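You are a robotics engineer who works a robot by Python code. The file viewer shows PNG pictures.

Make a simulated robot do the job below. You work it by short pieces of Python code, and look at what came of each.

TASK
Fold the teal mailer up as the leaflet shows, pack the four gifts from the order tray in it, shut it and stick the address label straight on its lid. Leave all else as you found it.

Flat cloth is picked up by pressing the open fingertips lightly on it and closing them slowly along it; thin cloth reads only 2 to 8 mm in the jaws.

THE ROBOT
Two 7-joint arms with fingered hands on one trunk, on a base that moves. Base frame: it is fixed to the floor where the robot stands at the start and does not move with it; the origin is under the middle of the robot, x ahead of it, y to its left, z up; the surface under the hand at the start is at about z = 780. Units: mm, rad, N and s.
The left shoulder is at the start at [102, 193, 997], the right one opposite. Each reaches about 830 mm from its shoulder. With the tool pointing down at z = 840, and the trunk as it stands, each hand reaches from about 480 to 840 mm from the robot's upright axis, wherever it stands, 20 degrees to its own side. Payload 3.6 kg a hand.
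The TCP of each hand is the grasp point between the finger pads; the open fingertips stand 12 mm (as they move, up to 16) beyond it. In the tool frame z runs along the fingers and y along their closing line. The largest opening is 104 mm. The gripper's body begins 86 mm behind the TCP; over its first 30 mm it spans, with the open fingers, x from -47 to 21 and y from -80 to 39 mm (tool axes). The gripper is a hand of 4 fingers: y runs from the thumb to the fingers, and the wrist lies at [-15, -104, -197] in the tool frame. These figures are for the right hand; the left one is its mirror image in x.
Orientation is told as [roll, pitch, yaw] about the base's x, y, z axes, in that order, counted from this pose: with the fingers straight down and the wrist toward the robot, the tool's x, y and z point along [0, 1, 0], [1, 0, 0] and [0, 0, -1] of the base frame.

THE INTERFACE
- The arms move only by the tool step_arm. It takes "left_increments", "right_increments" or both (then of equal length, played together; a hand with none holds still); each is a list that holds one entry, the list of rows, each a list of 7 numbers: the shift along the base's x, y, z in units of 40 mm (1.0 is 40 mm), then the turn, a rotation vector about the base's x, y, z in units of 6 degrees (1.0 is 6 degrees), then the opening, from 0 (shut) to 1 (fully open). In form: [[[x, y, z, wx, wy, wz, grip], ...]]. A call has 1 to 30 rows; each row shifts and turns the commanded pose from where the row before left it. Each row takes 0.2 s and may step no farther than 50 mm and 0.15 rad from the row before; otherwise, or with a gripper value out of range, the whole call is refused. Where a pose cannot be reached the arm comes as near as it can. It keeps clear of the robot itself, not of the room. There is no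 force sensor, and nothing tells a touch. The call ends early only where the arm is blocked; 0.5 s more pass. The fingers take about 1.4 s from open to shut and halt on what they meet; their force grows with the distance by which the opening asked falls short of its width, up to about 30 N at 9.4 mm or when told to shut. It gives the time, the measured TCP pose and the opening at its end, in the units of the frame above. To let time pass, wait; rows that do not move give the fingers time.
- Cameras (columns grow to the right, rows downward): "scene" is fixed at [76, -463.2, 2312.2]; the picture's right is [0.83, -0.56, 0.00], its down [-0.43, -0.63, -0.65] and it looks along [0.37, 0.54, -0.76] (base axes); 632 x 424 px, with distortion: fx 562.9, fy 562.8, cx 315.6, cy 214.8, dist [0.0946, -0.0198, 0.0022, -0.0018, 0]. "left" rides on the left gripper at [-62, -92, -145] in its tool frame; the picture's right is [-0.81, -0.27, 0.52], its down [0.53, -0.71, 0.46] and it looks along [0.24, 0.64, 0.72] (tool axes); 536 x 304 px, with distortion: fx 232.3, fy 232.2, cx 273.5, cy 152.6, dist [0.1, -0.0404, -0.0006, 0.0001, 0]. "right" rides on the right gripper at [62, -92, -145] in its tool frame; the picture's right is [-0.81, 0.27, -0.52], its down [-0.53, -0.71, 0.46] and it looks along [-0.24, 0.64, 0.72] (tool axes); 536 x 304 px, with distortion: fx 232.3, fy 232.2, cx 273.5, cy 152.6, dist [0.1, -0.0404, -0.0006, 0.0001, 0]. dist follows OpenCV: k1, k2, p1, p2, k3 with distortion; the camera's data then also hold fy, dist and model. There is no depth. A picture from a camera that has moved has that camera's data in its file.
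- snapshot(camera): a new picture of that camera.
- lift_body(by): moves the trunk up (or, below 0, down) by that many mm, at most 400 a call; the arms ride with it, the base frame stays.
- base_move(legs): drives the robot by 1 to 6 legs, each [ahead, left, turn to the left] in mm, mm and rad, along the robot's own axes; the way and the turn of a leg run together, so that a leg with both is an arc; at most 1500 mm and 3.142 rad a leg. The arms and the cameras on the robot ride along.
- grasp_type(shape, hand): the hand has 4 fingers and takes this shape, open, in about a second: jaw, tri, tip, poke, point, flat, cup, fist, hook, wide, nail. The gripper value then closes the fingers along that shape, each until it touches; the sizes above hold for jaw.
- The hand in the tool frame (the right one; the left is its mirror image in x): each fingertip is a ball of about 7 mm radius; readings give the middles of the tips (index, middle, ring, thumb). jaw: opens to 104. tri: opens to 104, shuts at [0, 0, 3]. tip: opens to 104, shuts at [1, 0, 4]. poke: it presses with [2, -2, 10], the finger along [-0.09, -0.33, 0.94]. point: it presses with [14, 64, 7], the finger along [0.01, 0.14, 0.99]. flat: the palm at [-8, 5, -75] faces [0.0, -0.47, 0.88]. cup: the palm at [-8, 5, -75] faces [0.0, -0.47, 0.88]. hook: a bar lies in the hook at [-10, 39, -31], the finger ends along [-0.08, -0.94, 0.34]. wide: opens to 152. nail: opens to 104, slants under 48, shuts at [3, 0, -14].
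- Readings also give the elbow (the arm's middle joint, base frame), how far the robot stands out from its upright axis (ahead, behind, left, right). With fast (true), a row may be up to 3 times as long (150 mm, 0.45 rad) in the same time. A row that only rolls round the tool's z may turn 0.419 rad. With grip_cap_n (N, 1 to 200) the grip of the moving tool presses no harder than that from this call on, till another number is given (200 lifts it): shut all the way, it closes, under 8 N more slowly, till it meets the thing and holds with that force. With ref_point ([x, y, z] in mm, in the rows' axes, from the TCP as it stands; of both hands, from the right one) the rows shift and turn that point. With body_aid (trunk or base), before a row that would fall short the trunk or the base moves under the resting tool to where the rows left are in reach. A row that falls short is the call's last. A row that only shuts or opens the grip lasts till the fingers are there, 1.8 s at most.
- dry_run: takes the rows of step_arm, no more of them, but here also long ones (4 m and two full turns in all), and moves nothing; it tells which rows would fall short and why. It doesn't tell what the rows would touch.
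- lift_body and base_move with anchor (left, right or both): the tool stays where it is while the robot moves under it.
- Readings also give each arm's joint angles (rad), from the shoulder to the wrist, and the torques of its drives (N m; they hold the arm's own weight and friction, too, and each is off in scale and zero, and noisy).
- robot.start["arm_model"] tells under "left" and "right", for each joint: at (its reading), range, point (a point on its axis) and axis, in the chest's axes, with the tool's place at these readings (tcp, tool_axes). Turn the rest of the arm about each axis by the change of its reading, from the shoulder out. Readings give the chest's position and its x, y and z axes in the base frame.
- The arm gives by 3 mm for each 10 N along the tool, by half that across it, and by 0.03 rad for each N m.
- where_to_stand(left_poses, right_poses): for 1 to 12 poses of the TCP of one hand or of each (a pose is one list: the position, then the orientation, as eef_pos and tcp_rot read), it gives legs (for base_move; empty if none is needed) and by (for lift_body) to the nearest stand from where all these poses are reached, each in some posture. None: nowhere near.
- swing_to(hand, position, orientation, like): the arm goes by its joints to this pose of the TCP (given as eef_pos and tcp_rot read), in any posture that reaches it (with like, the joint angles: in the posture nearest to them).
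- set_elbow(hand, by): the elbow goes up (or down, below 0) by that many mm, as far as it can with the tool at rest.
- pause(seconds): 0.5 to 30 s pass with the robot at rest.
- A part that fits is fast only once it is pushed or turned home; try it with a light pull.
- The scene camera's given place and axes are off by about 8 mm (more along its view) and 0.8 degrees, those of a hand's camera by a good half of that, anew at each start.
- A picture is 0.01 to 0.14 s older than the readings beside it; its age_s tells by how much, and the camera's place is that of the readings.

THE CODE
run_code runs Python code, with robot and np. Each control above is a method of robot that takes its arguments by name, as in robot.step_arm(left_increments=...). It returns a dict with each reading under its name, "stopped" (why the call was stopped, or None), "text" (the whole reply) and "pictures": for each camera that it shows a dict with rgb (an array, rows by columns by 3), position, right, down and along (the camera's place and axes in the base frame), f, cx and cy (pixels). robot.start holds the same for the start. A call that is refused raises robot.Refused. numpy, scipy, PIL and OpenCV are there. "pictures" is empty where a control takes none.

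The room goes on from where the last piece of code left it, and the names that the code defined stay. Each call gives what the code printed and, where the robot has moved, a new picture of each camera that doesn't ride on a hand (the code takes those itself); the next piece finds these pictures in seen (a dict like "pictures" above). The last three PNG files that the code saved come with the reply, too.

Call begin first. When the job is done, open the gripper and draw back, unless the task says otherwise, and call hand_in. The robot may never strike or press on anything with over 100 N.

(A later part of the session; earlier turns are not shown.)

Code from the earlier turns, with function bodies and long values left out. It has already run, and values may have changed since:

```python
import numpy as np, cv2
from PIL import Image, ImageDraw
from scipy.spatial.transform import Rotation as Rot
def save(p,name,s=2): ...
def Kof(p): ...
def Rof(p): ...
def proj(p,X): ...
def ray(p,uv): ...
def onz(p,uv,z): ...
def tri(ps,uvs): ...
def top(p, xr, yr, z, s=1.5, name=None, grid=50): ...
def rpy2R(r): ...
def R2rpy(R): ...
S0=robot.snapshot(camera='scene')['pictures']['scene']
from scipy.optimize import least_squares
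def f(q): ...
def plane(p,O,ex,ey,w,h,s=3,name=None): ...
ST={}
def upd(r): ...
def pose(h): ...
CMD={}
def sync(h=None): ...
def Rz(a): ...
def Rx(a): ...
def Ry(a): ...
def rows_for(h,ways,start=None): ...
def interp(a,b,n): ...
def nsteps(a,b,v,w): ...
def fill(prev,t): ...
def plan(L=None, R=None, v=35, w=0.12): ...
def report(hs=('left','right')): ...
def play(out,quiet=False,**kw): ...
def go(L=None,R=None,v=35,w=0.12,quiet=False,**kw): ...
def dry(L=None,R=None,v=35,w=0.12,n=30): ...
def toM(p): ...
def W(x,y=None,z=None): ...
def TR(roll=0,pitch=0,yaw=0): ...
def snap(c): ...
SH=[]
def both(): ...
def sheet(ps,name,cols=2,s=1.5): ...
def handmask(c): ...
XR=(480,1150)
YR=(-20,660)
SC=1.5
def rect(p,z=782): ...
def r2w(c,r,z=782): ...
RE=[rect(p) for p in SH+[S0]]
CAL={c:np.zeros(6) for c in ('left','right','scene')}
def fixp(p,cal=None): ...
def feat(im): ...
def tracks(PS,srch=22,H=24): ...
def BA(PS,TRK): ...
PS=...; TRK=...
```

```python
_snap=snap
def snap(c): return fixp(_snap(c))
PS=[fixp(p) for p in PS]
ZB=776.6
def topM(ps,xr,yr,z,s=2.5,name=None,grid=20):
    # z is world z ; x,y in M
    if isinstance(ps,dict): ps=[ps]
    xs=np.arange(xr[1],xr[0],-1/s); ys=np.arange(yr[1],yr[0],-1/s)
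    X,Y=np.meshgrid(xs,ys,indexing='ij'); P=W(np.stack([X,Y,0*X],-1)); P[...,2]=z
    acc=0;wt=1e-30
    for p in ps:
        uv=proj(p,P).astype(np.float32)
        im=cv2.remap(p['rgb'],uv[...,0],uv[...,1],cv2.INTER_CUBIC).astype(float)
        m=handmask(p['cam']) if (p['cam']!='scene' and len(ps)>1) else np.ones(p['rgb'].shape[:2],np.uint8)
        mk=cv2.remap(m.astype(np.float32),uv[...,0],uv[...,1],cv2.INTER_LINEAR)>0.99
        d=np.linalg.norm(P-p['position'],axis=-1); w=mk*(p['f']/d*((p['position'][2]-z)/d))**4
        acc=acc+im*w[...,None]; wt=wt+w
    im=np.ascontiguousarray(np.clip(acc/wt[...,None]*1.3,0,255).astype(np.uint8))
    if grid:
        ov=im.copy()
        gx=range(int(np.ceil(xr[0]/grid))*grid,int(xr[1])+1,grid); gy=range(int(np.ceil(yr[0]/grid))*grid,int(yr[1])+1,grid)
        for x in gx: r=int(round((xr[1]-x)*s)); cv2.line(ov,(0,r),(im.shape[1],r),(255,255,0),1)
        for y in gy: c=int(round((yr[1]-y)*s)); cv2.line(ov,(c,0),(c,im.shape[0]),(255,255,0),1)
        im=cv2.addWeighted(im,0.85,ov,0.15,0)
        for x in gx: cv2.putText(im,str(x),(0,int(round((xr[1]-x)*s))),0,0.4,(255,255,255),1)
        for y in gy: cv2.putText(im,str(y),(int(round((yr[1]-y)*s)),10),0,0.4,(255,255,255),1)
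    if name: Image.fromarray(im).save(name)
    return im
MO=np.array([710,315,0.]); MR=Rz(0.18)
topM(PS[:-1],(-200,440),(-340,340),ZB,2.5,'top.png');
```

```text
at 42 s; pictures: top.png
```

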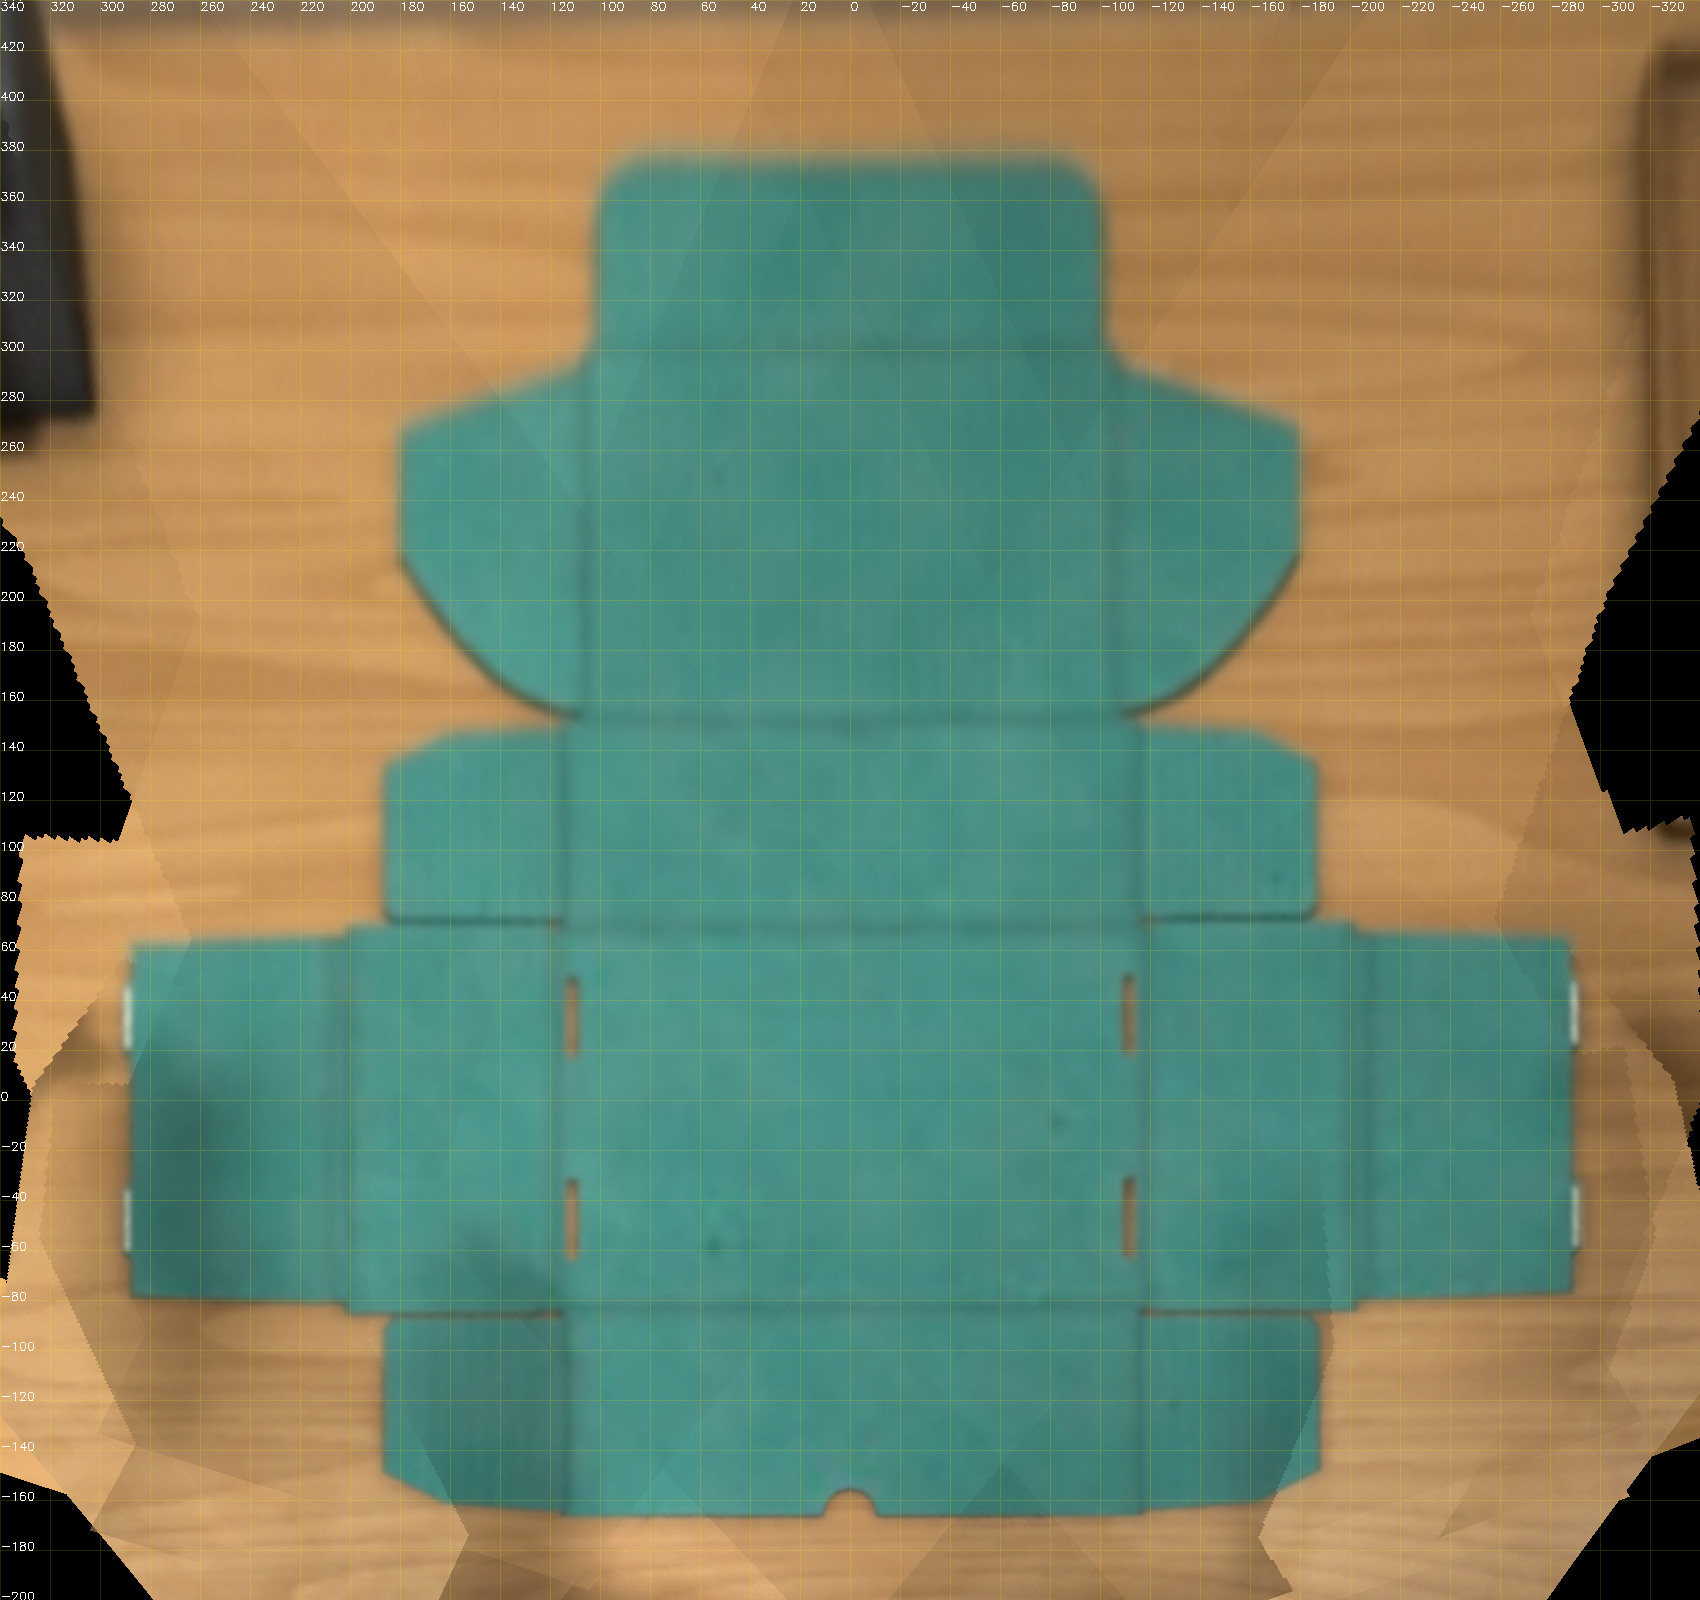

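```python
MO=W(-7.5,0,0); MR=Rz(0.1835); MO[2]=774.0; print(MO)
AM=robot.start['arm_model']
def FK(h,q,chest=None):
    m=AM[h]; R=np.eye(3); t=np.zeros(3); pts=[];axs=[]
    for i in range(7):
        a=np.array(m['axis'][i]); a=a/np.linalg.norm(a); p=np.array(m['point'][i])
        pts.append(R@p+t); axs.append(R@a)
        Ri=Rot.from_rotvec(a*(q[i]-m['at'][i])).as_matrix()
        t=R@(p-Ri@p)+t; R=R@Ri
    cp,cR=chest or (np.array(ST['chest position']),np.array(ST['chest axes']).T)
    tR=np.array(m['tool_axes']).T
    return cR@(R@np.array(m['tcp'])+t)+cp, cR@R@tR, np.array(pts)@cR.T+cp, np.array(axs)@cR.T
for h in ('left','right'):
    p,R,pts,_=FK(h,ST[h+'_joint angles']); print(ST[h+'_joint angles'],p-pose(h)[0],np.round(R-pose(h)[1],3).max(),np.round((pts-p)@R), np.round(toM(pts)))
print(toM(ST['chest position']),toM(np.r_[ST['robot x, y, heading'][:2],0]))
def IK(h,p,R,q0,chest=None,it=60):
    q=np.array(q0,float); rg=np.array(AM[h]['range']); lo,hi=rg[:,0]+0.05,rg[:,1]-0.05; mid=(lo+hi)/2
    for k in range(it):
        pp,RR,pts,axs=FK(h,q,chest)
        e=np.r_[(p-pp)/300,Rot.from_matrix(R@RR.T).as_rotvec()]
        if np.linalg.norm(e)<2e-3: break
        J=np.vstack([np.cross(axs,pp-pts).T/300,axs.T])
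        act=np.ones(7)
        for _ in range(3):
            Ja=J*act; dq=Ja.T@np.linalg.solve(Ja@Ja.T+0.002*np.eye(6),e)
            b=((q+dq<lo)&(q<=lo+1e-6))|((q+dq>hi)&(q>=hi-1e-6))
            if not b.any(): break
            act[b]=0
        dq*=min(1,0.4/max(np.abs(dq).max(),1e-9)); q=np.clip(q+dq,lo,hi)
    return q,np.linalg.norm(e)
def IKall(h,p,R,n=25,chest=None):
    rg=np.array(AM[h]['range']); rs=np.random.RandomState(0); out=[]
    for i in range(n):
        q,e=IK(h,p,R,rs.uniform(rg[:,0],rg[:,1])*0.7+0.3*rg.mean(1),chest)
        if e<5e-3: out.append((np.min(np.minimum(q-rg[:,0],rg[:,1]-q)),q,toM(FK(h,q,chest)[2][3])))
    return sorted(out,key=lambda t:-t[0])
L=(W(-40,150,200),TR(0,0,0),1); R=(W(-60,-200,140),TR(0.45,0,0.9),1)
dry(L=L,R=R)
for m,q,e in IKall('left',L[0],L[1]): print(round(m,2),np.round(q,2),np.round(e))
```

```text
[702.6211723 313.6572782 774.       ]
[-0.504, 2.182, 1.199, 1.082, 2.269, -1.155, -0.515] [ 0.0088849  -0.39118451 -1.99912081] 0.002 [[-479. -334.   -4.]
 [-424. -371.  -15.]
 [-338. -372.  -53.]
 [-138. -344. -141.]
 [ -73. -277. -167.]
 [  15. -104. -197.]
 [  15.  -71. -153.]] [[-575.  115.  218.]
 [-575.  183.  218.]
 [-527.  260.  239.]
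 [-388.  425.  287.]
 [-295.  446.  300.]
 [-100.  431.  314.]
 [ -76.  406.  271.]]
[2.145, 0.869, -0.99, 1.009, 1.698, -1.475, -0.421] [ 0.45627865 -0.61900505 -2.93982794] 0.001 [[ 487. -332.    1.]
 [ 433. -371.  -10.]
 [ 340. -363.  -23.]
 [ 129. -319.  -66.]
 [  65. -258. -105.]
 [ -15. -104. -197.]
 [ -15.  -71. -153.]] [[-573. -134.  218.]
 [-572. -202.  218.]
 [-511. -273.  213.]
 [-350. -422.  214.]
 [-259. -444.  240.]
 [ -78. -433.  315.]
 [ -57. -407.  271.]]
[-589.52341608   -9.34266027  230.8       ] [-679.32446788  -14.23868879 -774.        ]
DRY(6 rows): every row is in reach
0.27 [ 2.23  0.6  -0.96  1.57 -2.1   1.74 -2.39] [-305.  342.  233.]
0.15 [ 2.12  0.51 -0.76  1.56  0.89 -1.85  0.67] [-295.  322.  205.]
0.14 [ 2.1   0.5  -0.73  1.57  0.87 -1.87  0.65] [-293.  318.  201.]
0.13 [ 2.84  0.67 -1.88  1.57 -1.6   1.23 -2.25] [-357.  358.  359.]
0.12 [-0.54  2.44  1.61  1.57  1.36 -1.42  0.87] [-337.  364.  312.]
0.12 [-0.49  2.44  1.54  1.56  1.4  -1.39  0.88] [-341.  364.  321.]
0.11 [ 2.07  0.47 -0.68  1.56  0.82 -1.9   0.62] [-290.  311.  194.]
0.1 [ 2.07  0.47 -0.68  1.56  0.82 -1.9   0.62] [-290.  310.  194.]
0.08 [ 2.05  0.45 -0.63  1.57  0.78 -1.93  0.6 ] [-288.  305.  188.]
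0.05 [-0.86  2.52  2.09  1.57  1.09 -1.69  0.78] [-310.  348.  245.]
0.05 [-0.17  2.52  1.05  1.57  1.66 -1.1   0.89] [-369.  348.  388.]
0.05 [-0.16  2.52  1.05  1.57 -1.48  1.1  -2.25] [-370.  348.  388.]
0.05 [-0.17  2.52  1.05  1.57  1.66 -1.1   0.89] [-369.  348.  388.]
0.05 [-0.17  2.52  1.05  1.56  1.66 -1.1   0.89] [-369.  348.  388.]
at 45 s; pictures: scene
```

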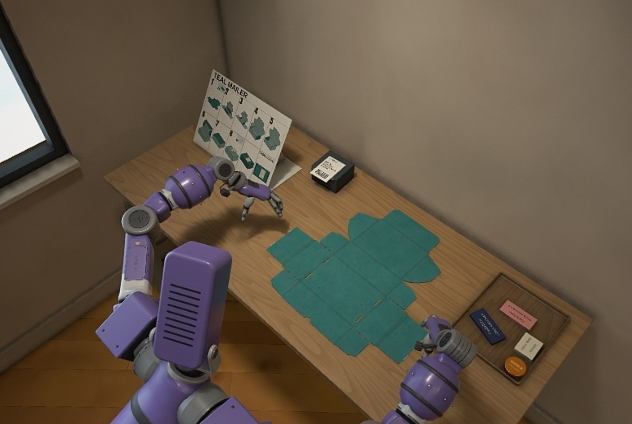

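```python
for by in (120,100):
    r=upd(robot.lift_body(by=by)); sync()
    print(np.round(toM(ST['chest position'])),np.round(ST['chest axes'],2)[0],ST['trunk travel left (down, up)'],ST['stands out']); report()
for m,q,e in IKall('left',W(-100,250,300),TR(0,0,0)): print(round(m,2),np.round(q,2),np.round(e))
print(ST['right_joint angles'])
```

```text
[-614.  -10.  350.] [ 0.83  0.16 -0.53] [-345.0, 191.0] [730.0, 275.0, 516.0, 501.0]
left pos [-39.1 327.8 244.7] err [0. 0. 0.] rot 0.000 w 96.2
right pos [ -24.9 -329.1  246.5] err [0. 0. 0.] rot 0.000 w 103.6
[-635.   -8.  451.] [ 0.9   0.18 -0.4 ] [-445.0, 91.0] [731.0, 260.0, 512.0, 494.0]
left pos [-38.8 328.1 344.2] err [0. 0. 0.] rot 0.000 w 96.2
right pos [ -23.5 -328.4  346. ] err [0. 0. 0.] rot 0.000 w 103.6
0.68 [ 2.18  1.02 -1.66  1.77 -1.91  1.16 -2.32] [-437.  437.  477.]
0.65 [ 2.32  1.01 -1.84  1.77 -1.86  1.09 -2.29] [-439.  435.  498.]
0.42 [ 1.48  0.84 -0.68  1.77 -2.23  1.59 -2.55] [-414.  406.  356.]
0.41 [-0.72  2.15  1.16  1.77  1.31 -1.02  0.87] [-440.  432.  515.]
0.35 [ 1.41  0.77 -0.56  1.77  0.84 -1.65  0.53] [-409.  392.  337.]
0.31 [ 1.38  0.72 -0.48  1.77  0.79 -1.7   0.49] [-406.  382.  326.]
0.3 [ 1.37  0.71 -0.46  1.77  0.78 -1.71  0.48] [-405.  380.  323.]
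0.27 [ 1.34  0.67 -0.41  1.77  0.74 -1.74  0.44] [-402.  371.  314.]
0.26 [-0.39  2.31  0.67  1.77  1.48 -0.76  0.93] [-444.  405.  581.]
0.16 [-0.3   2.4   0.51  1.77  1.57 -0.64  0.94] [-444.  386.  608.]
0.11 [-0.27  2.46  0.43  1.77  1.62 -0.57  0.94] [-443.  374.  620.]
0.07 [ 1.38 -0.24  0.49  1.77 -0.38 -1.93 -0.57] [-351.  124.  291.]
0.07 [ 1.43 -0.33  0.59  1.77 -0.49 -1.89 -0.67] [-349.  102.  306.]
0.07 [ 1.38 -0.23  0.48  1.77  2.78  1.94  2.59] [-351.  128.  289.]
0.05 [ 1.45 -0.35  0.62  1.77  2.62  1.88  2.45] [-348.   97.  311.]
0.05 [ 1.45 -0.35  0.62  1.77 -0.52 -1.88 -0.69] [-348.   96.  311.]
0.05 [ 1.45 -0.35  0.63  1.77 -0.52 -1.87 -0.69] [-348.   96.  312.]
0.05 [ 1.45 -0.35  0.63  1.77  2.62  1.87  2.45] [-348.   95.  312.]
0.05 [ 1.35 -0.18  0.43  1.77 -0.3  -1.96 -0.49] [-353.  142.  282.]
0.05 [ 1.35 -0.19  0.43  1.77 -0.3  -1.96 -0.49] [-353.  141.  282.]
0.05 [-0.24  2.52  0.35  1.77  1.68 -0.5   0.93] [-442.  361.  633.]
0.05 [-0.24  2.52  0.35  1.77 -1.46  0.5  -2.22] [-442.  361.  633.]
[1.888, 0.482, -0.236, 0.525, 0.932, -1.689, -0.703]
at 51 s; pictures: scene
```

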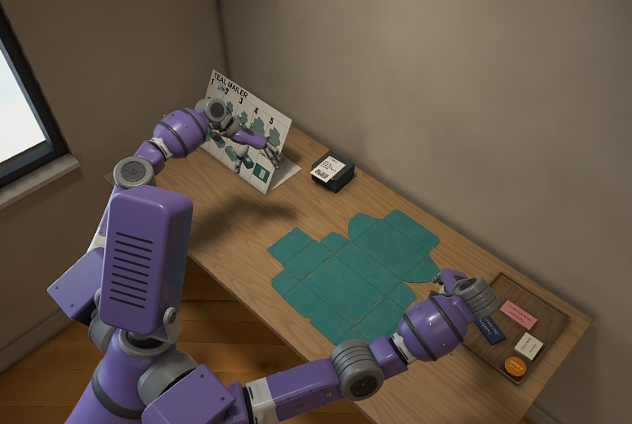

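```python
def swing(h,p,R,like=None):
    kw={} if like is None else {'like':[float(x) for x in like]}
    try:
        r=upd(robot.swing_to(hand=h,position=[float(x) for x in p],orientation=[float(x) for x in R2rpy(R)],**kw))
    except robot.Refused as e:
        print('REFUSED',e); return False
    CMD[h]=(np.array(p,float),R,CMD[h][2]); report([h]); print(ST[h+'_joint angles']); return True
go(R=(W(-100,-250,300),TR(0,0,0),1))
swing('left',W(-100,250,300),TR(0,0,0),[1.6,0.9,-0.9,1.77,0.95,-1.5,0.65])
print(ST['right_joint angles'])
```

```text
right pos [-101.1 -249.4  300.5] err [-1.1  0.6  0.5] rot 0.010 w 103.6
left pos [-99.8 249.1 298.9] err [ 0.2 -0.9 -1.1] rot 0.004 w 96.2
[1.581, 0.901, -0.827, 1.765, 0.976, -1.51, 0.641]
[1.288, 0.503, -0.244, 1.801, 0.553, -1.874, 0.335]
at 61 s; pictures: scene
```

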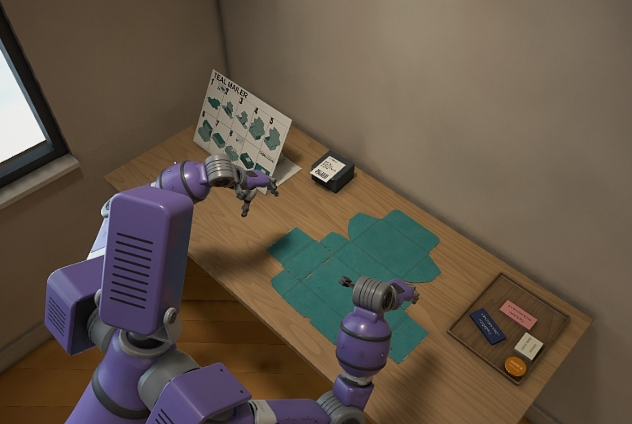

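```python
r=upd(robot.base_move(legs=[[100,12,-0.006]])); sync(); print(toM(np.r_[ST['robot x, y, heading'][:2],0]),ST['robot x, y, heading'])
CT={}
for c in ('left','right'):
    p=snap(c); CT[c]=((p['position']-p['tp'])@p['tR'], Rof(p)@p['tR'], p)
print({c:(np.round(CT[c][0],1),np.round(CT[c][1],3)) for c in CT})
def margin(h,q):
    rg=np.array(AM[h]['range']); return np.min(np.minimum(q-rg[:,0],rg[:,1]-q))
def lookat(h,cam,tgt,pix=None,q0=None,verbose=True):
    pix=pix or ((150,130) if h=='right' else (390,130))
    o,Rc,p=CT[h]; d=ray(p,pix)[0]@p['tR']
    cam=W(cam); v=W(tgt)-cam; v/=np.linalg.norm(v)
    Ra=Rot.align_vectors([v],[d])[0].as_matrix(); best=[]
    q0=np.array(ST[h+'_joint angles']) if q0 is None else q0
    for a in np.arange(0,6.28,0.2):
        R=Rot.from_rotvec(v*a).as_matrix()@Ra; P=cam-R@o
        ang=np.linalg.norm(Rot.from_matrix(R@TR().T).as_rotvec())
        if ang>2.0: continue
        q,e=IK(h,P,R,q0)
        if e<5e-3: best.append((ang*0.5+np.abs(q-q0).max()*0.2-min(margin(h,q),0.4),P,R,q))
    if not best: print('no look'); return None
    best.sort(key=lambda t:t[0]); _,P,R,q=best[0]
    if verbose: print('look',h,np.round(toM(P)),'z',np.round(MR.T@R[:,2],2),'y',np.round(MR.T@R[:,1],2),np.round(q,2))
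    return (P,R,None)
tg=lookat('right',(-60,-130,260),(-20,110,240))
L=(W(0,110,200),TR(0,0,0),1)
dry(L=L,R=tg)
```

```text
[-573.04671467    3.2624304  -774.        ] [138.6, 212.3, 0.19]
{'left': (array([ -64.8,  -90.7, -136.9]), array([[-0.806, -0.278,  0.523],
       [ 0.537, -0.714,  0.449],
       [ 0.248,  0.643,  0.725]])), 'right': (array([  66.5,  -96.8, -147.2]), array([[-0.807,  0.275, -0.522],
       [-0.535, -0.716,  0.449],
       [-0.25 ,  0.642,  0.725]]))}
look right [ 10.  12. 159.] z [-0.27  0.87 -0.42] y [0.9  0.38 0.2 ] [ 1.01  0.01  0.03  1.1   1.3  -1.3  -0.24]
DRY(11 rows): every row is in reach
at 67 s; pictures: scene
```

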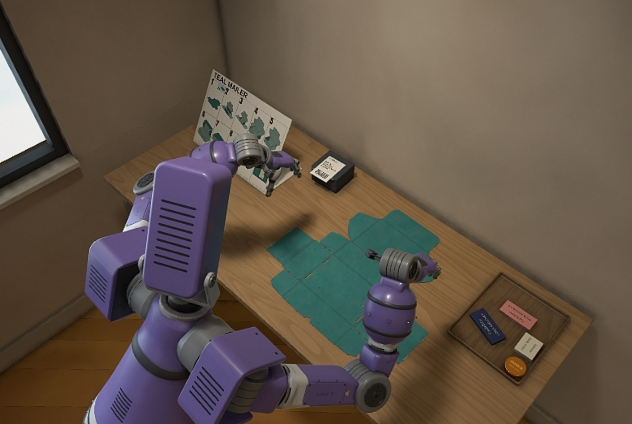

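```python
L=(W(0,130,200),TR(0,0,0),1)
go(L=L,R=tg)
def shape(h,s):
    r=upd(robot.grasp_type(shape=s,hand=h)); p,R,g=CMD[h]; CMD[h]=(p,R,1.0); return r
def grip(h,g,**kw):
    p,R,_=CMD[h]; CMD[h]=(p,R,g)
    r=upd(robot.step_arm(**{h+'_increments':[[[0,0,0,0,0,0,float(g)]]]},**kw)); return r
def tips(h):
    p,R=pose(h); return toM(np.array(ST[h+'_fingertips'])@R.T+p)
def sideview(p,h,s=3,txt=''):
    P,R=pose(h)
    im=plane(p,P+R@np.array([0,-130,-210]),R[:,1],R[:,2],260,250,s)
    im=np.ascontiguousarray(np.clip(im*1.3,0,255).astype(np.uint8)); ov=im.copy()
    for y in range(-120,130,20): cv2.line(ov,(int((y+130)*s),0),(int((y+130)*s),2000),(255,255,0),1)
    for z in range(-200,40,20): cv2.line(ov,(0,int((z+210)*s)),(2000,int((z+210)*s)),(255,255,0),1)
    im=cv2.addWeighted(im,0.85,ov,0.15,0)
    for y in range(-120,130,40): cv2.putText(im,str(y),(int((y+130)*s),10),0,0.4,(255,255,255),1)
    for z in range(-200,40,40): cv2.putText(im,str(z),(0,int((z+210)*s)),0,0.4,(255,255,255),1)
    for t in ST[h+'_fingertips']: cv2.circle(im,(int((t[1]+130)*s),int((t[2]+210)*s)),2,(255,0,0),-1)
    cv2.putText(im,txt,(30,40),0,0.7,(255,255,255),2)
    return im
V=[];HS={}
for sname,gs in [('jaw',[1,0.5,0]),('nail',[1,0.7,0.45,0.25,0]),('tip',[0]),('poke',[1]),('point',[1]),('flat',[1])]:
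    shape('left',sname)
    for g in gs:
        grip('left',g); upd(robot.pause(seconds=0.5)); p=snap('right'); HS[sname,g]=(p,tips('left'),ST['left_fingertips'])
        print(sname,g,ST['left_width'],ST['left_fingertips']); V.append(sideview(p,'left',2.2,f'{sname} {g}'))
sheet(V[:6],'a.png',3,1); sheet(V[6:],'b.png',3,1)
```

```text
left pos [-1.000e-01  1.306e+02  2.003e+02] err [-0.1  0.6  0.3] rot 0.003 w 96.2
right pos [  9.3  10.8 158.6] err [-1.1 -1.5 -0.2] rot 0.007 w 103.6
jaw 1 96.2 [[-5.7, 57.8, 2.8], [11.6, 60.2, 3.7], [28.3, 58.8, 0.2], [-0.3, -58.6, 0.6]]
jaw 0.5 52.0 [[-6.7, 33.0, 4.2], [11.6, 33.2, 4.4], [27.6, 34.3, 0.1], [0.2, -33.8, 3.9]]
jaw 0 0.0 [[-6.6, 1.3, 2.3], [7.7, 2.7, 3.9], [26.5, 4.0, -0.2], [0.4, 2.0, 0.3]]
nail 1 104.0 [[0.3, 58.6, 1.6], [9.5, -5.3, -47.3], [24.6, -7.1, -54.4], [-0.3, -58.6, 1.7]]
nail 0.7 74.6 [[0.6, 43.0, 4.9], [9.5, -5.3, -47.3], [24.6, -7.1, -54.4], [0.5, -44.2, 3.0]]
nail 0.45 47.5 [[-1.4, 31.4, -13.9], [9.5, -5.3, -47.3], [24.6, -7.1, -54.4], [-1.3, -31.5, -15.2]]
nail 0.25 24.8 [[-1.5, 19.7, -13.3], [9.5, -5.3, -47.3], [24.6, -7.1, -54.4], [-2.3, -20.7, -14.7]]
nail 0 0.3 [[-3.9, 2.6, -13.6], [8.0, -3.7, -52.5], [24.5, -6.5, -60.4], [-2.0, -6.4, -14.7]]
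tip 0 0.0 [[-5.2, -16.2, -5.0], [8.4, -3.0, -54.7], [24.7, -5.3, -63.0], [6.3, 8.0, -3.2]]
poke 1 0.0 [[-3.1, -0.3, 3.1], [9.3, -3.3, -47.9], [24.7, -7.5, -55.0], [-5.9, -3.1, -40.9]]
point 1 0.0 [[-12.6, 59.3, 2.9], [9.9, -7.0, -57.4], [24.1, -8.6, -62.9], [-17.6, 31.6, -26.8]]
flat 1 0.0 [[-10.6, 93.3, -20.4], [10.1, 106.6, -19.7], [32.7, 96.0, -22.1], [-40.7, 56.9, -46.9]]
at 105 s; pictures: scene, a.png, b.png
```

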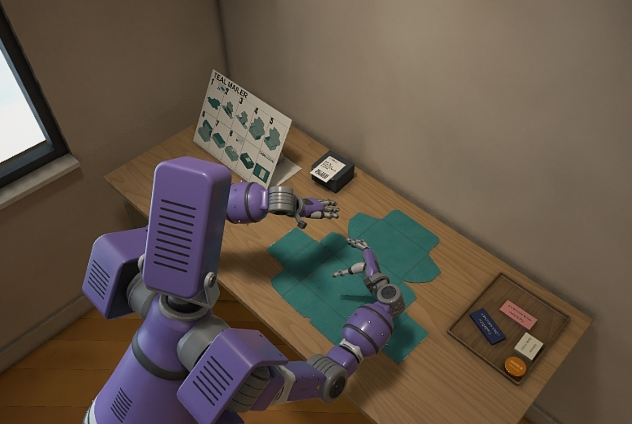

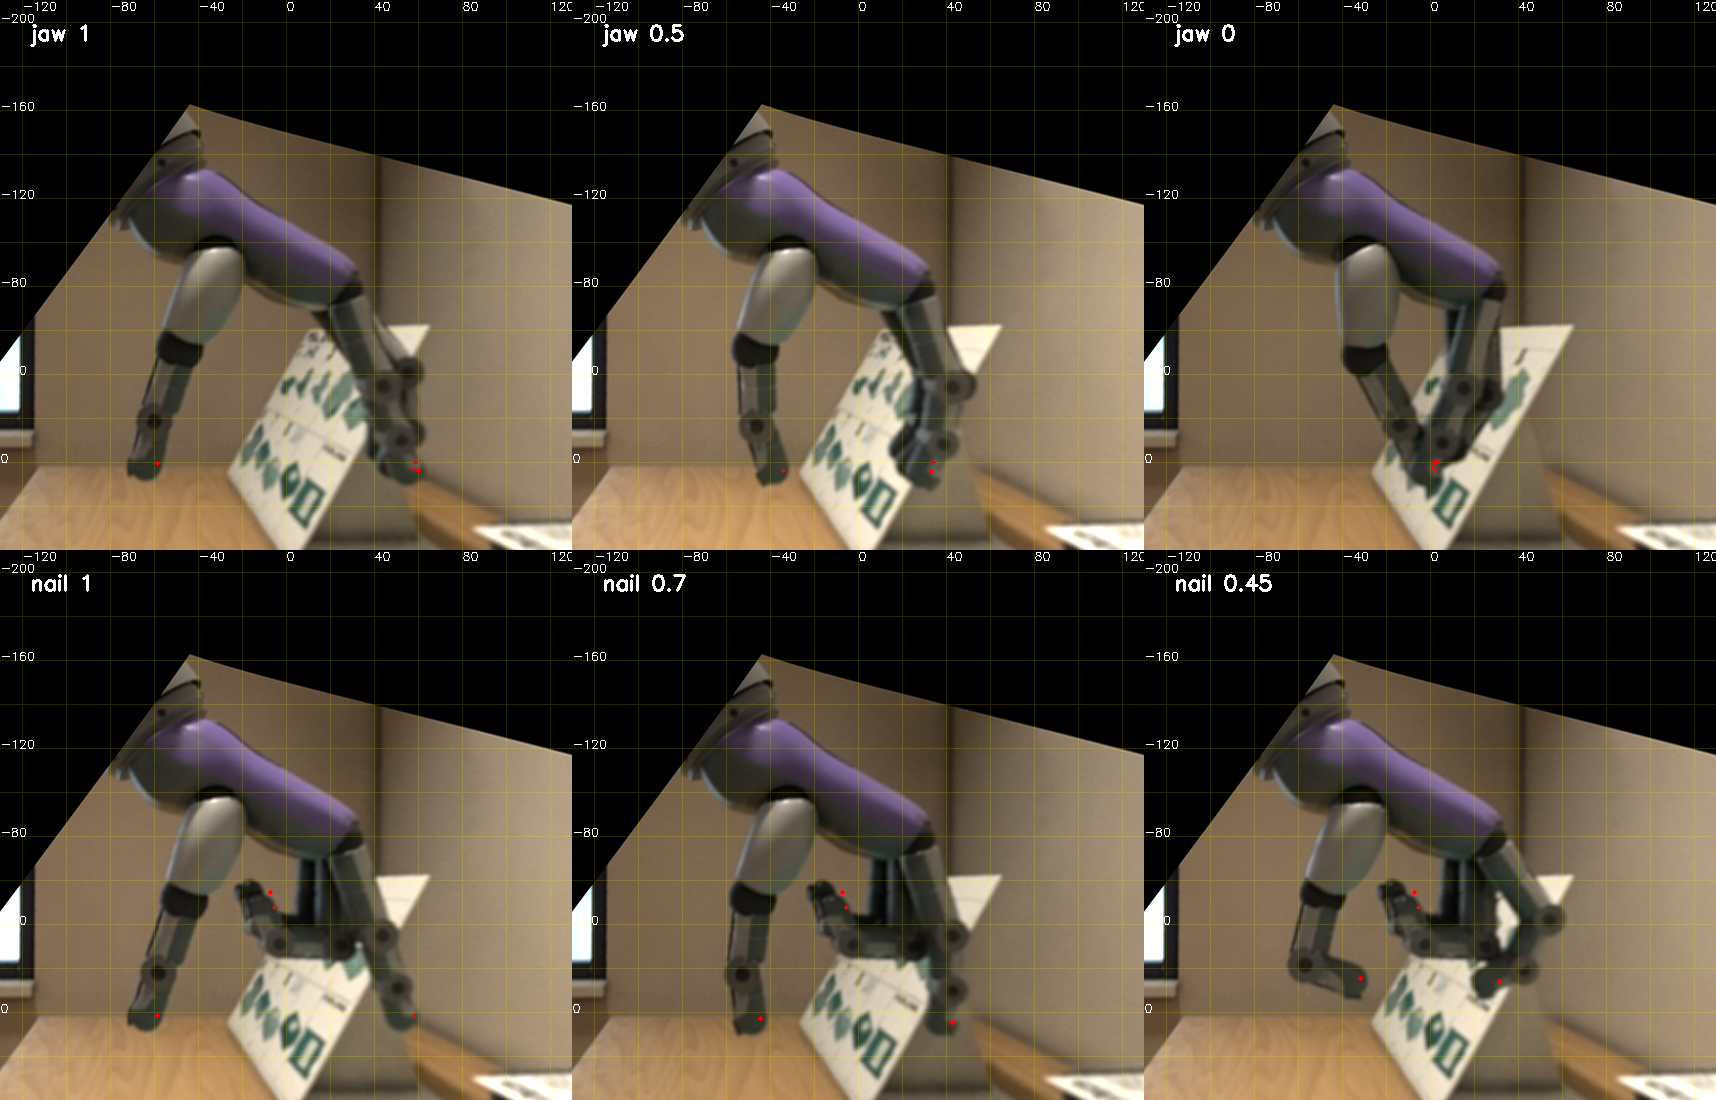

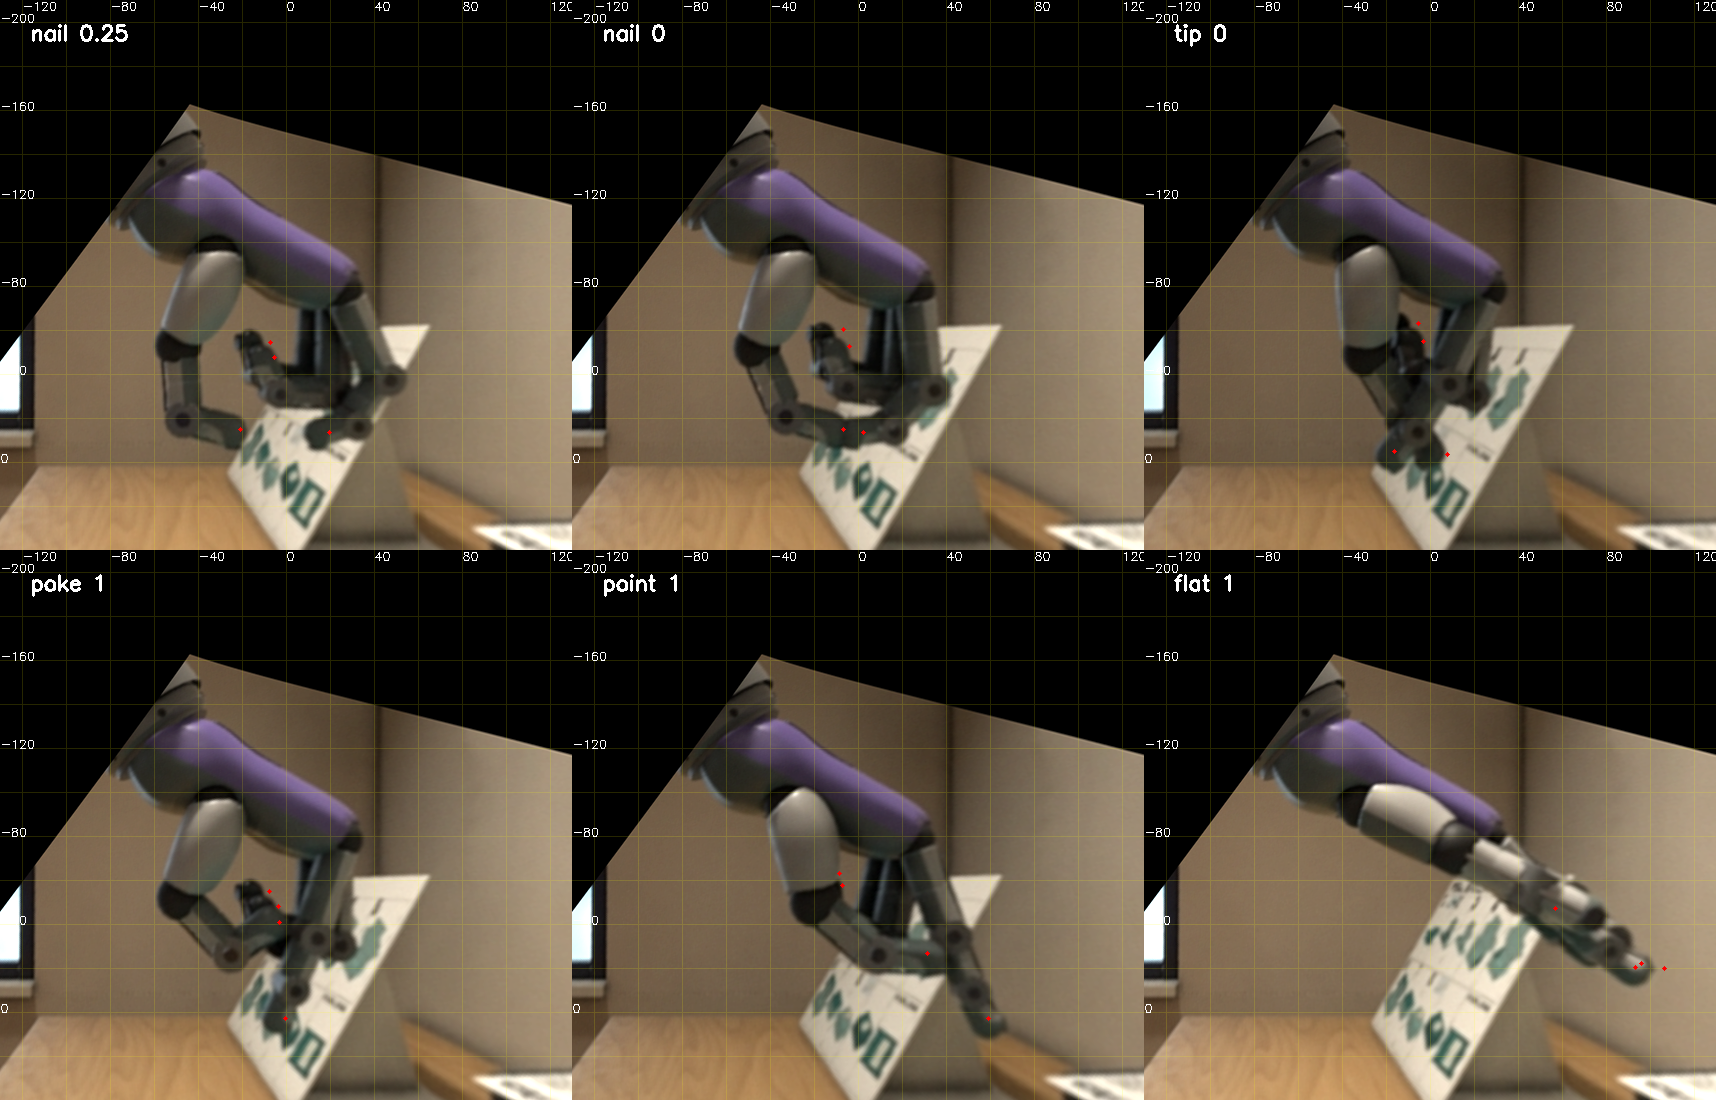

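```python
shape('left','nail'); shape('right','nail')
FT=[]
def ftshot(cam,h,idx):
    p=snap(cam); T=W(tips(h))
    for i in idx: FT.append((p,T[i]))
upd(robot.pause(seconds=0.5))
ftshot('left','left',[0,3]); ftshot('right','right',[0,3]); ftshot('right','left',[0,3])
grip('left',0.45);grip('right',0.45); upd(robot.pause(seconds=0.5))
ftshot('left','left',[0,3]); ftshot('right','right',[0,3]); ftshot('right','left',[0,3])
tl=lookat('left',(-60,130,260),(-20,-110,240))
go(L=(W(-20,250,220),),R=(W(-20,-200,200),))
go(L=(tl[0],tl[1],0.45),R=(W(0,-130,200),TR(),0.45)); upd(robot.pause(seconds=0.5))
ftshot('left','right',[0,3]); grip('right',1); upd(robot.pause(seconds=0.5)); ftshot('left','right',[0,3])
def crop(p,uv,hw=20,s=8):
    M=np.array([[s,0,(hw-uv[0])*s],[0,s,(hw-uv[1])*s]],float)
    return np.ascontiguousarray(np.clip(cv2.warpAffine(p['rgb'],M,(2*hw*s,2*hw*s),flags=cv2.INTER_CUBIC)*1.4,0,255).astype(np.uint8))
def ftsheet():
    V=[]
    for k,(p,X) in enumerate(FT):
        p=fixp(p); uv=proj(p,X); im=crop(p,uv,22,9); rad=7*p['f']/((X-p['position'])@p['along'])
        cv2.circle(im,(198,198),int(rad*9),(255,0,0),1); cv2.circle(im,(198,198),2,(255,0,0),-1); cv2.putText(im,str(k),(5,25),0,0.8,(255,255,0),2); V.append(im)
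    sheet(V,'a.png',4,1)
ftsheet()
```

```text
look left [  2.  -4. 164.] z [-0.29 -0.87 -0.4 ] y [ 0.9  -0.39  0.18] [ 1.13  0.38 -0.67  1.11  1.98 -0.91 -0.24]
left pos [-19.5 249.2 220.3] err [ 0.5 -0.8  0.3] rot 0.006 w 46.3
right pos [ -21.6 -200.   200.2] err [-1.6  0.   0.2] rot 0.004 w 47.9
left pos [  1.1  -4.5 163.2] err [-1.2 -0.3 -0.5] rot 0.002 w 46.3
right pos [  -1.7 -130.   200.1] err [-1.7 -0.   0.1] rot 0.004 w 47.9
at 121 s; pictures: scene, a.png
```

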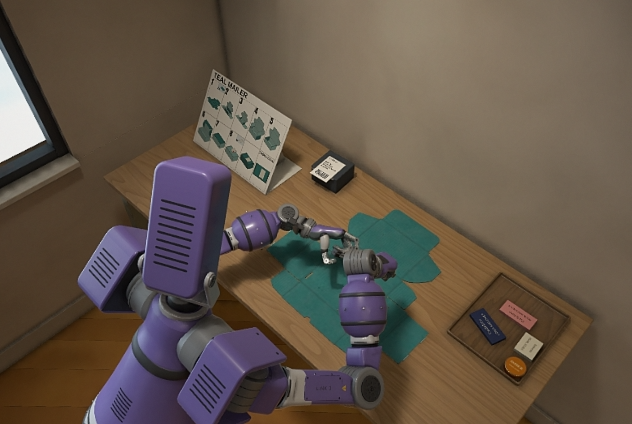

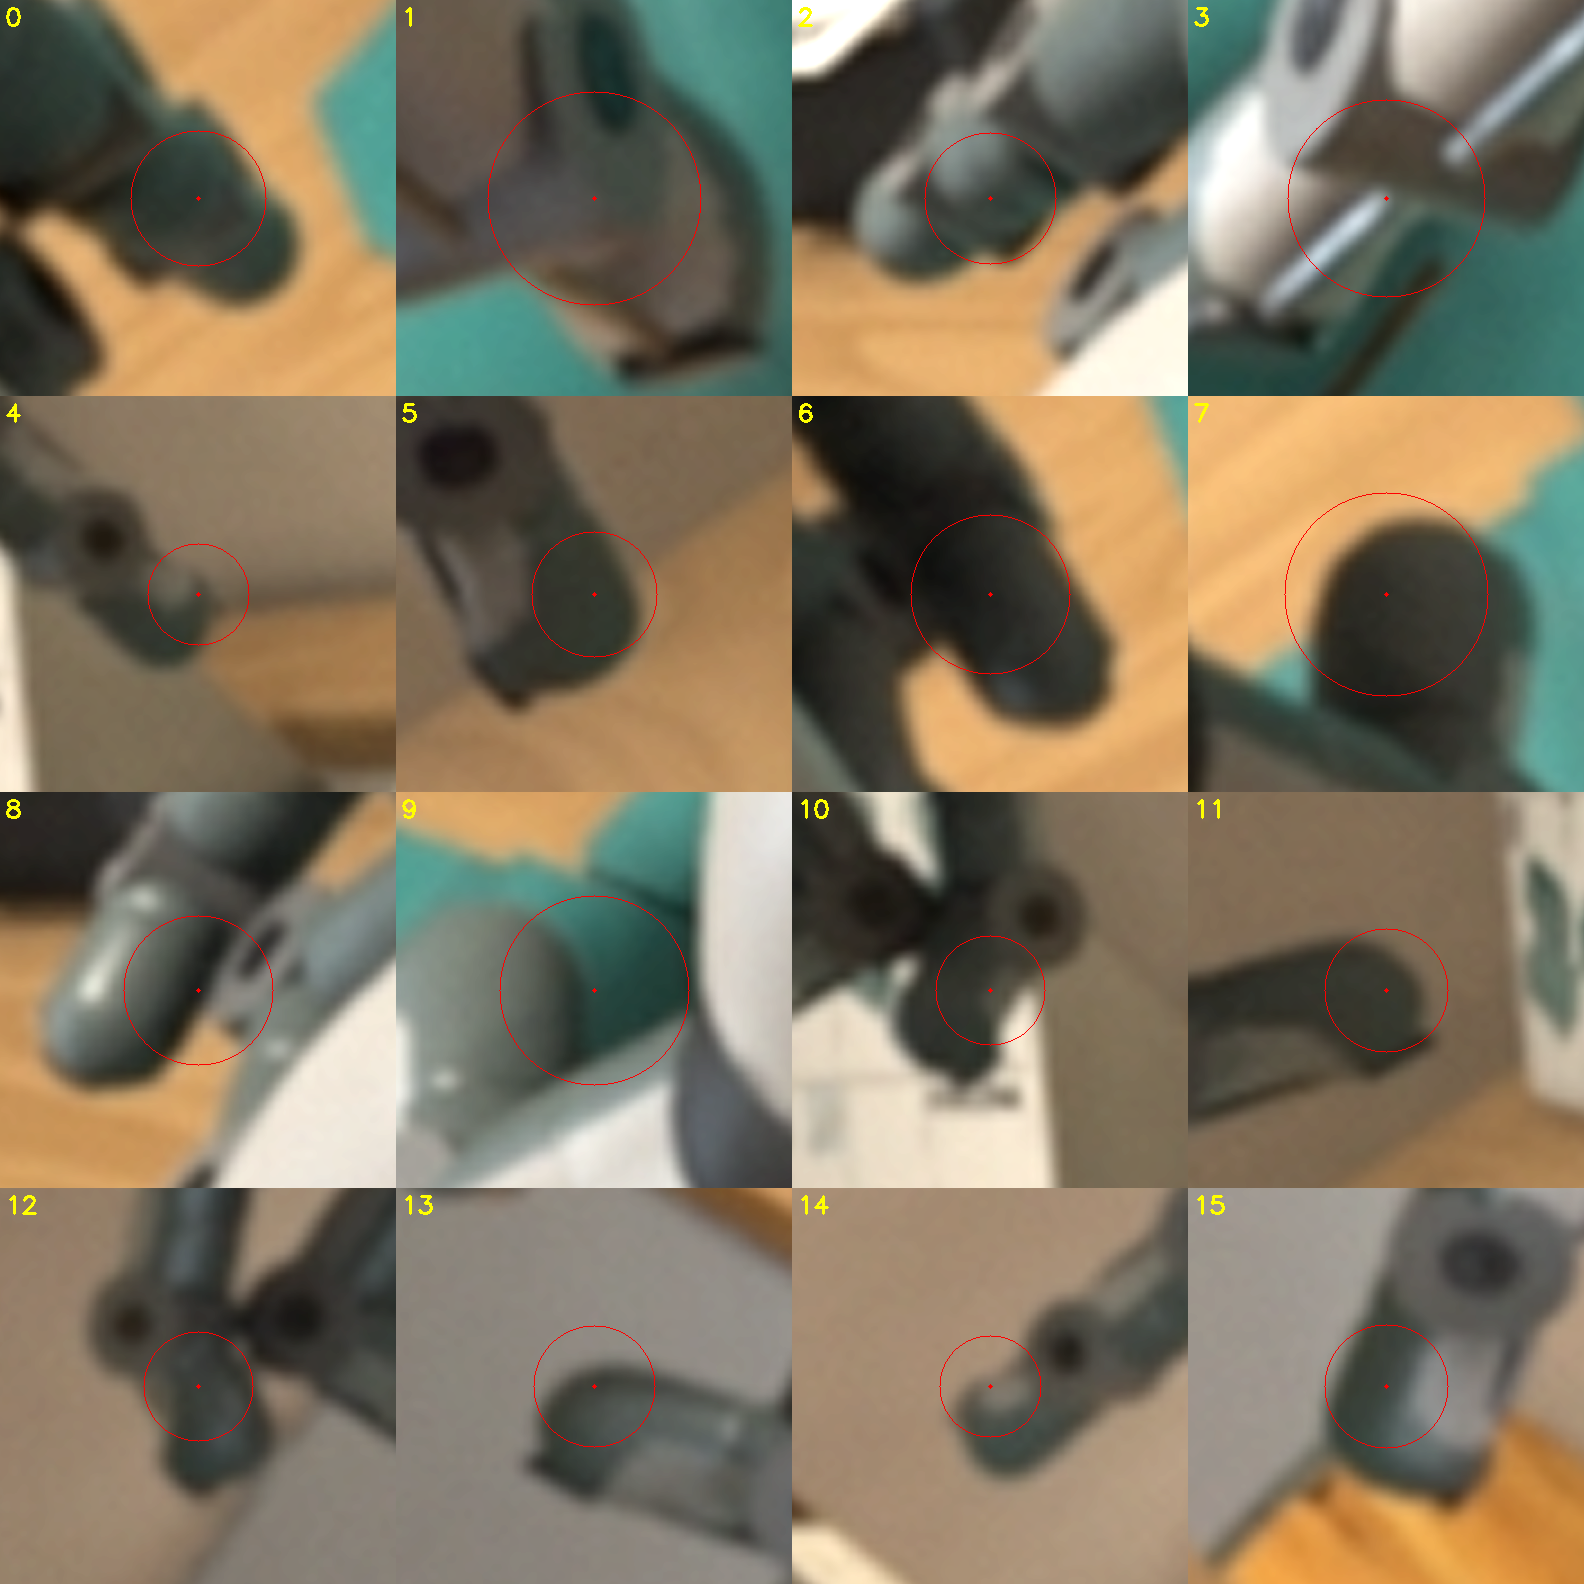

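```python
off={0:(40,47),2:(-73,24),4:(-35,26),5:(-22,31),6:(55,66),7:(36,26),8:(-86,30),9:(-109,10),10:(-45,32),11:(-26,13),12:(17,49),13:(9,41),14:(20,41),15:(12,44)}
FTO=[(FT[k][0],FT[k][1],proj(fixp(FT[k][0]),FT[k][1])+np.array(o)/9) for k,o in off.items()]
def BA(PS,TRK):
    byim=[[(k,uv) for k,(X,obs) in enumerate(TRK) for j,uv in obs if j==i] for i in range(len(PS))]
    ks=[np.array([k for k,_ in b]) for b in byim]; uvs=[np.array([u for _,u in b]) for b in byim]
    def res(x,ret=False):
        cal={c:x[6*i:6*i+6]*np.array([1,1,1,.001,.001,.001]) for i,c in enumerate(('left','right','scene'))}; z=x[18]
        Q=[fixp(p,cal) for p in PS]
        acc=np.zeros((len(TRK),3)); wt=np.zeros(len(TRK))
        for q,k,uv in zip(Q,ks,uvs):
            X=onz(q,uv,z); w=(q['f']/np.linalg.norm(X-q['position'],axis=1))**2; acc[k]+=X*w[:,None]; wt[k]+=w
        X=acc/wt[:,None]
        rr=[(proj(q,X[k])-uv).ravel() for q,k,uv in zip(Q,ks,uvs)]
        ft=np.array([proj(fixp(p,cal),X)-uv for p,X,uv in FTO])
        if ret: return cal,z,[float(np.round(np.median(np.abs(r)),2)) for r in rr],np.round(ft,1)
        pri=x[:18]/np.array([2.5,2.5,2.5,5,5,5]*2+[6,6,10,10,10,10])
        return np.r_[np.concatenate(rr)/3,ft.ravel()/1.5,pri]
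    x0=np.r_[np.zeros(18),782.]
    s=least_squares(res,x0,loss='soft_l1',f_scale=1.0); return res(s.x,True)
cal,zb,e,ft=BA(PS,TRK); print(zb,e,ft.tolist(),{k:np.round(v,4) for k,v in cal.items()})
CAL.update(cal); PS=[fixp(p) for p in PS]; ZB=zb
topM(PS[:-1],(-200,440),(-340,340),ZB,2.5,'top.png');
```

```text
783.5694030252063 [0.44, 0.36, 0.47, 0.31, 0.22, 0.24, 0.25, 0.2, 0.14] [[0.0, -0.4], [1.3, 0.3], [-0.5, 0.1], [-1.7, -0.9], [-0.9, -2.2], [1.6, 1.2], [1.6, -0.4], [2.5, 0.7], [0.6, -0.4], [-1.4, 1.5], [0.2, -0.8], [0.3, 0.0], [0.2, -0.2], [-0.3, -0.8]] {'left': array([ 2.1709, -0.4212,  0.6505,  0.0028,  0.0045, -0.0028]), 'right': array([ 2.3226e+00, -7.2990e-01, -9.5617e+00, -1.8000e-03, -2.9000e-03,
        8.0000e-04]), 'scene': array([-5.8090e-01, -2.9980e-01,  2.3642e+00,  5.0000e-04,  2.4000e-03,
        3.1000e-03])}
at 121 s; pictures: top.png
```

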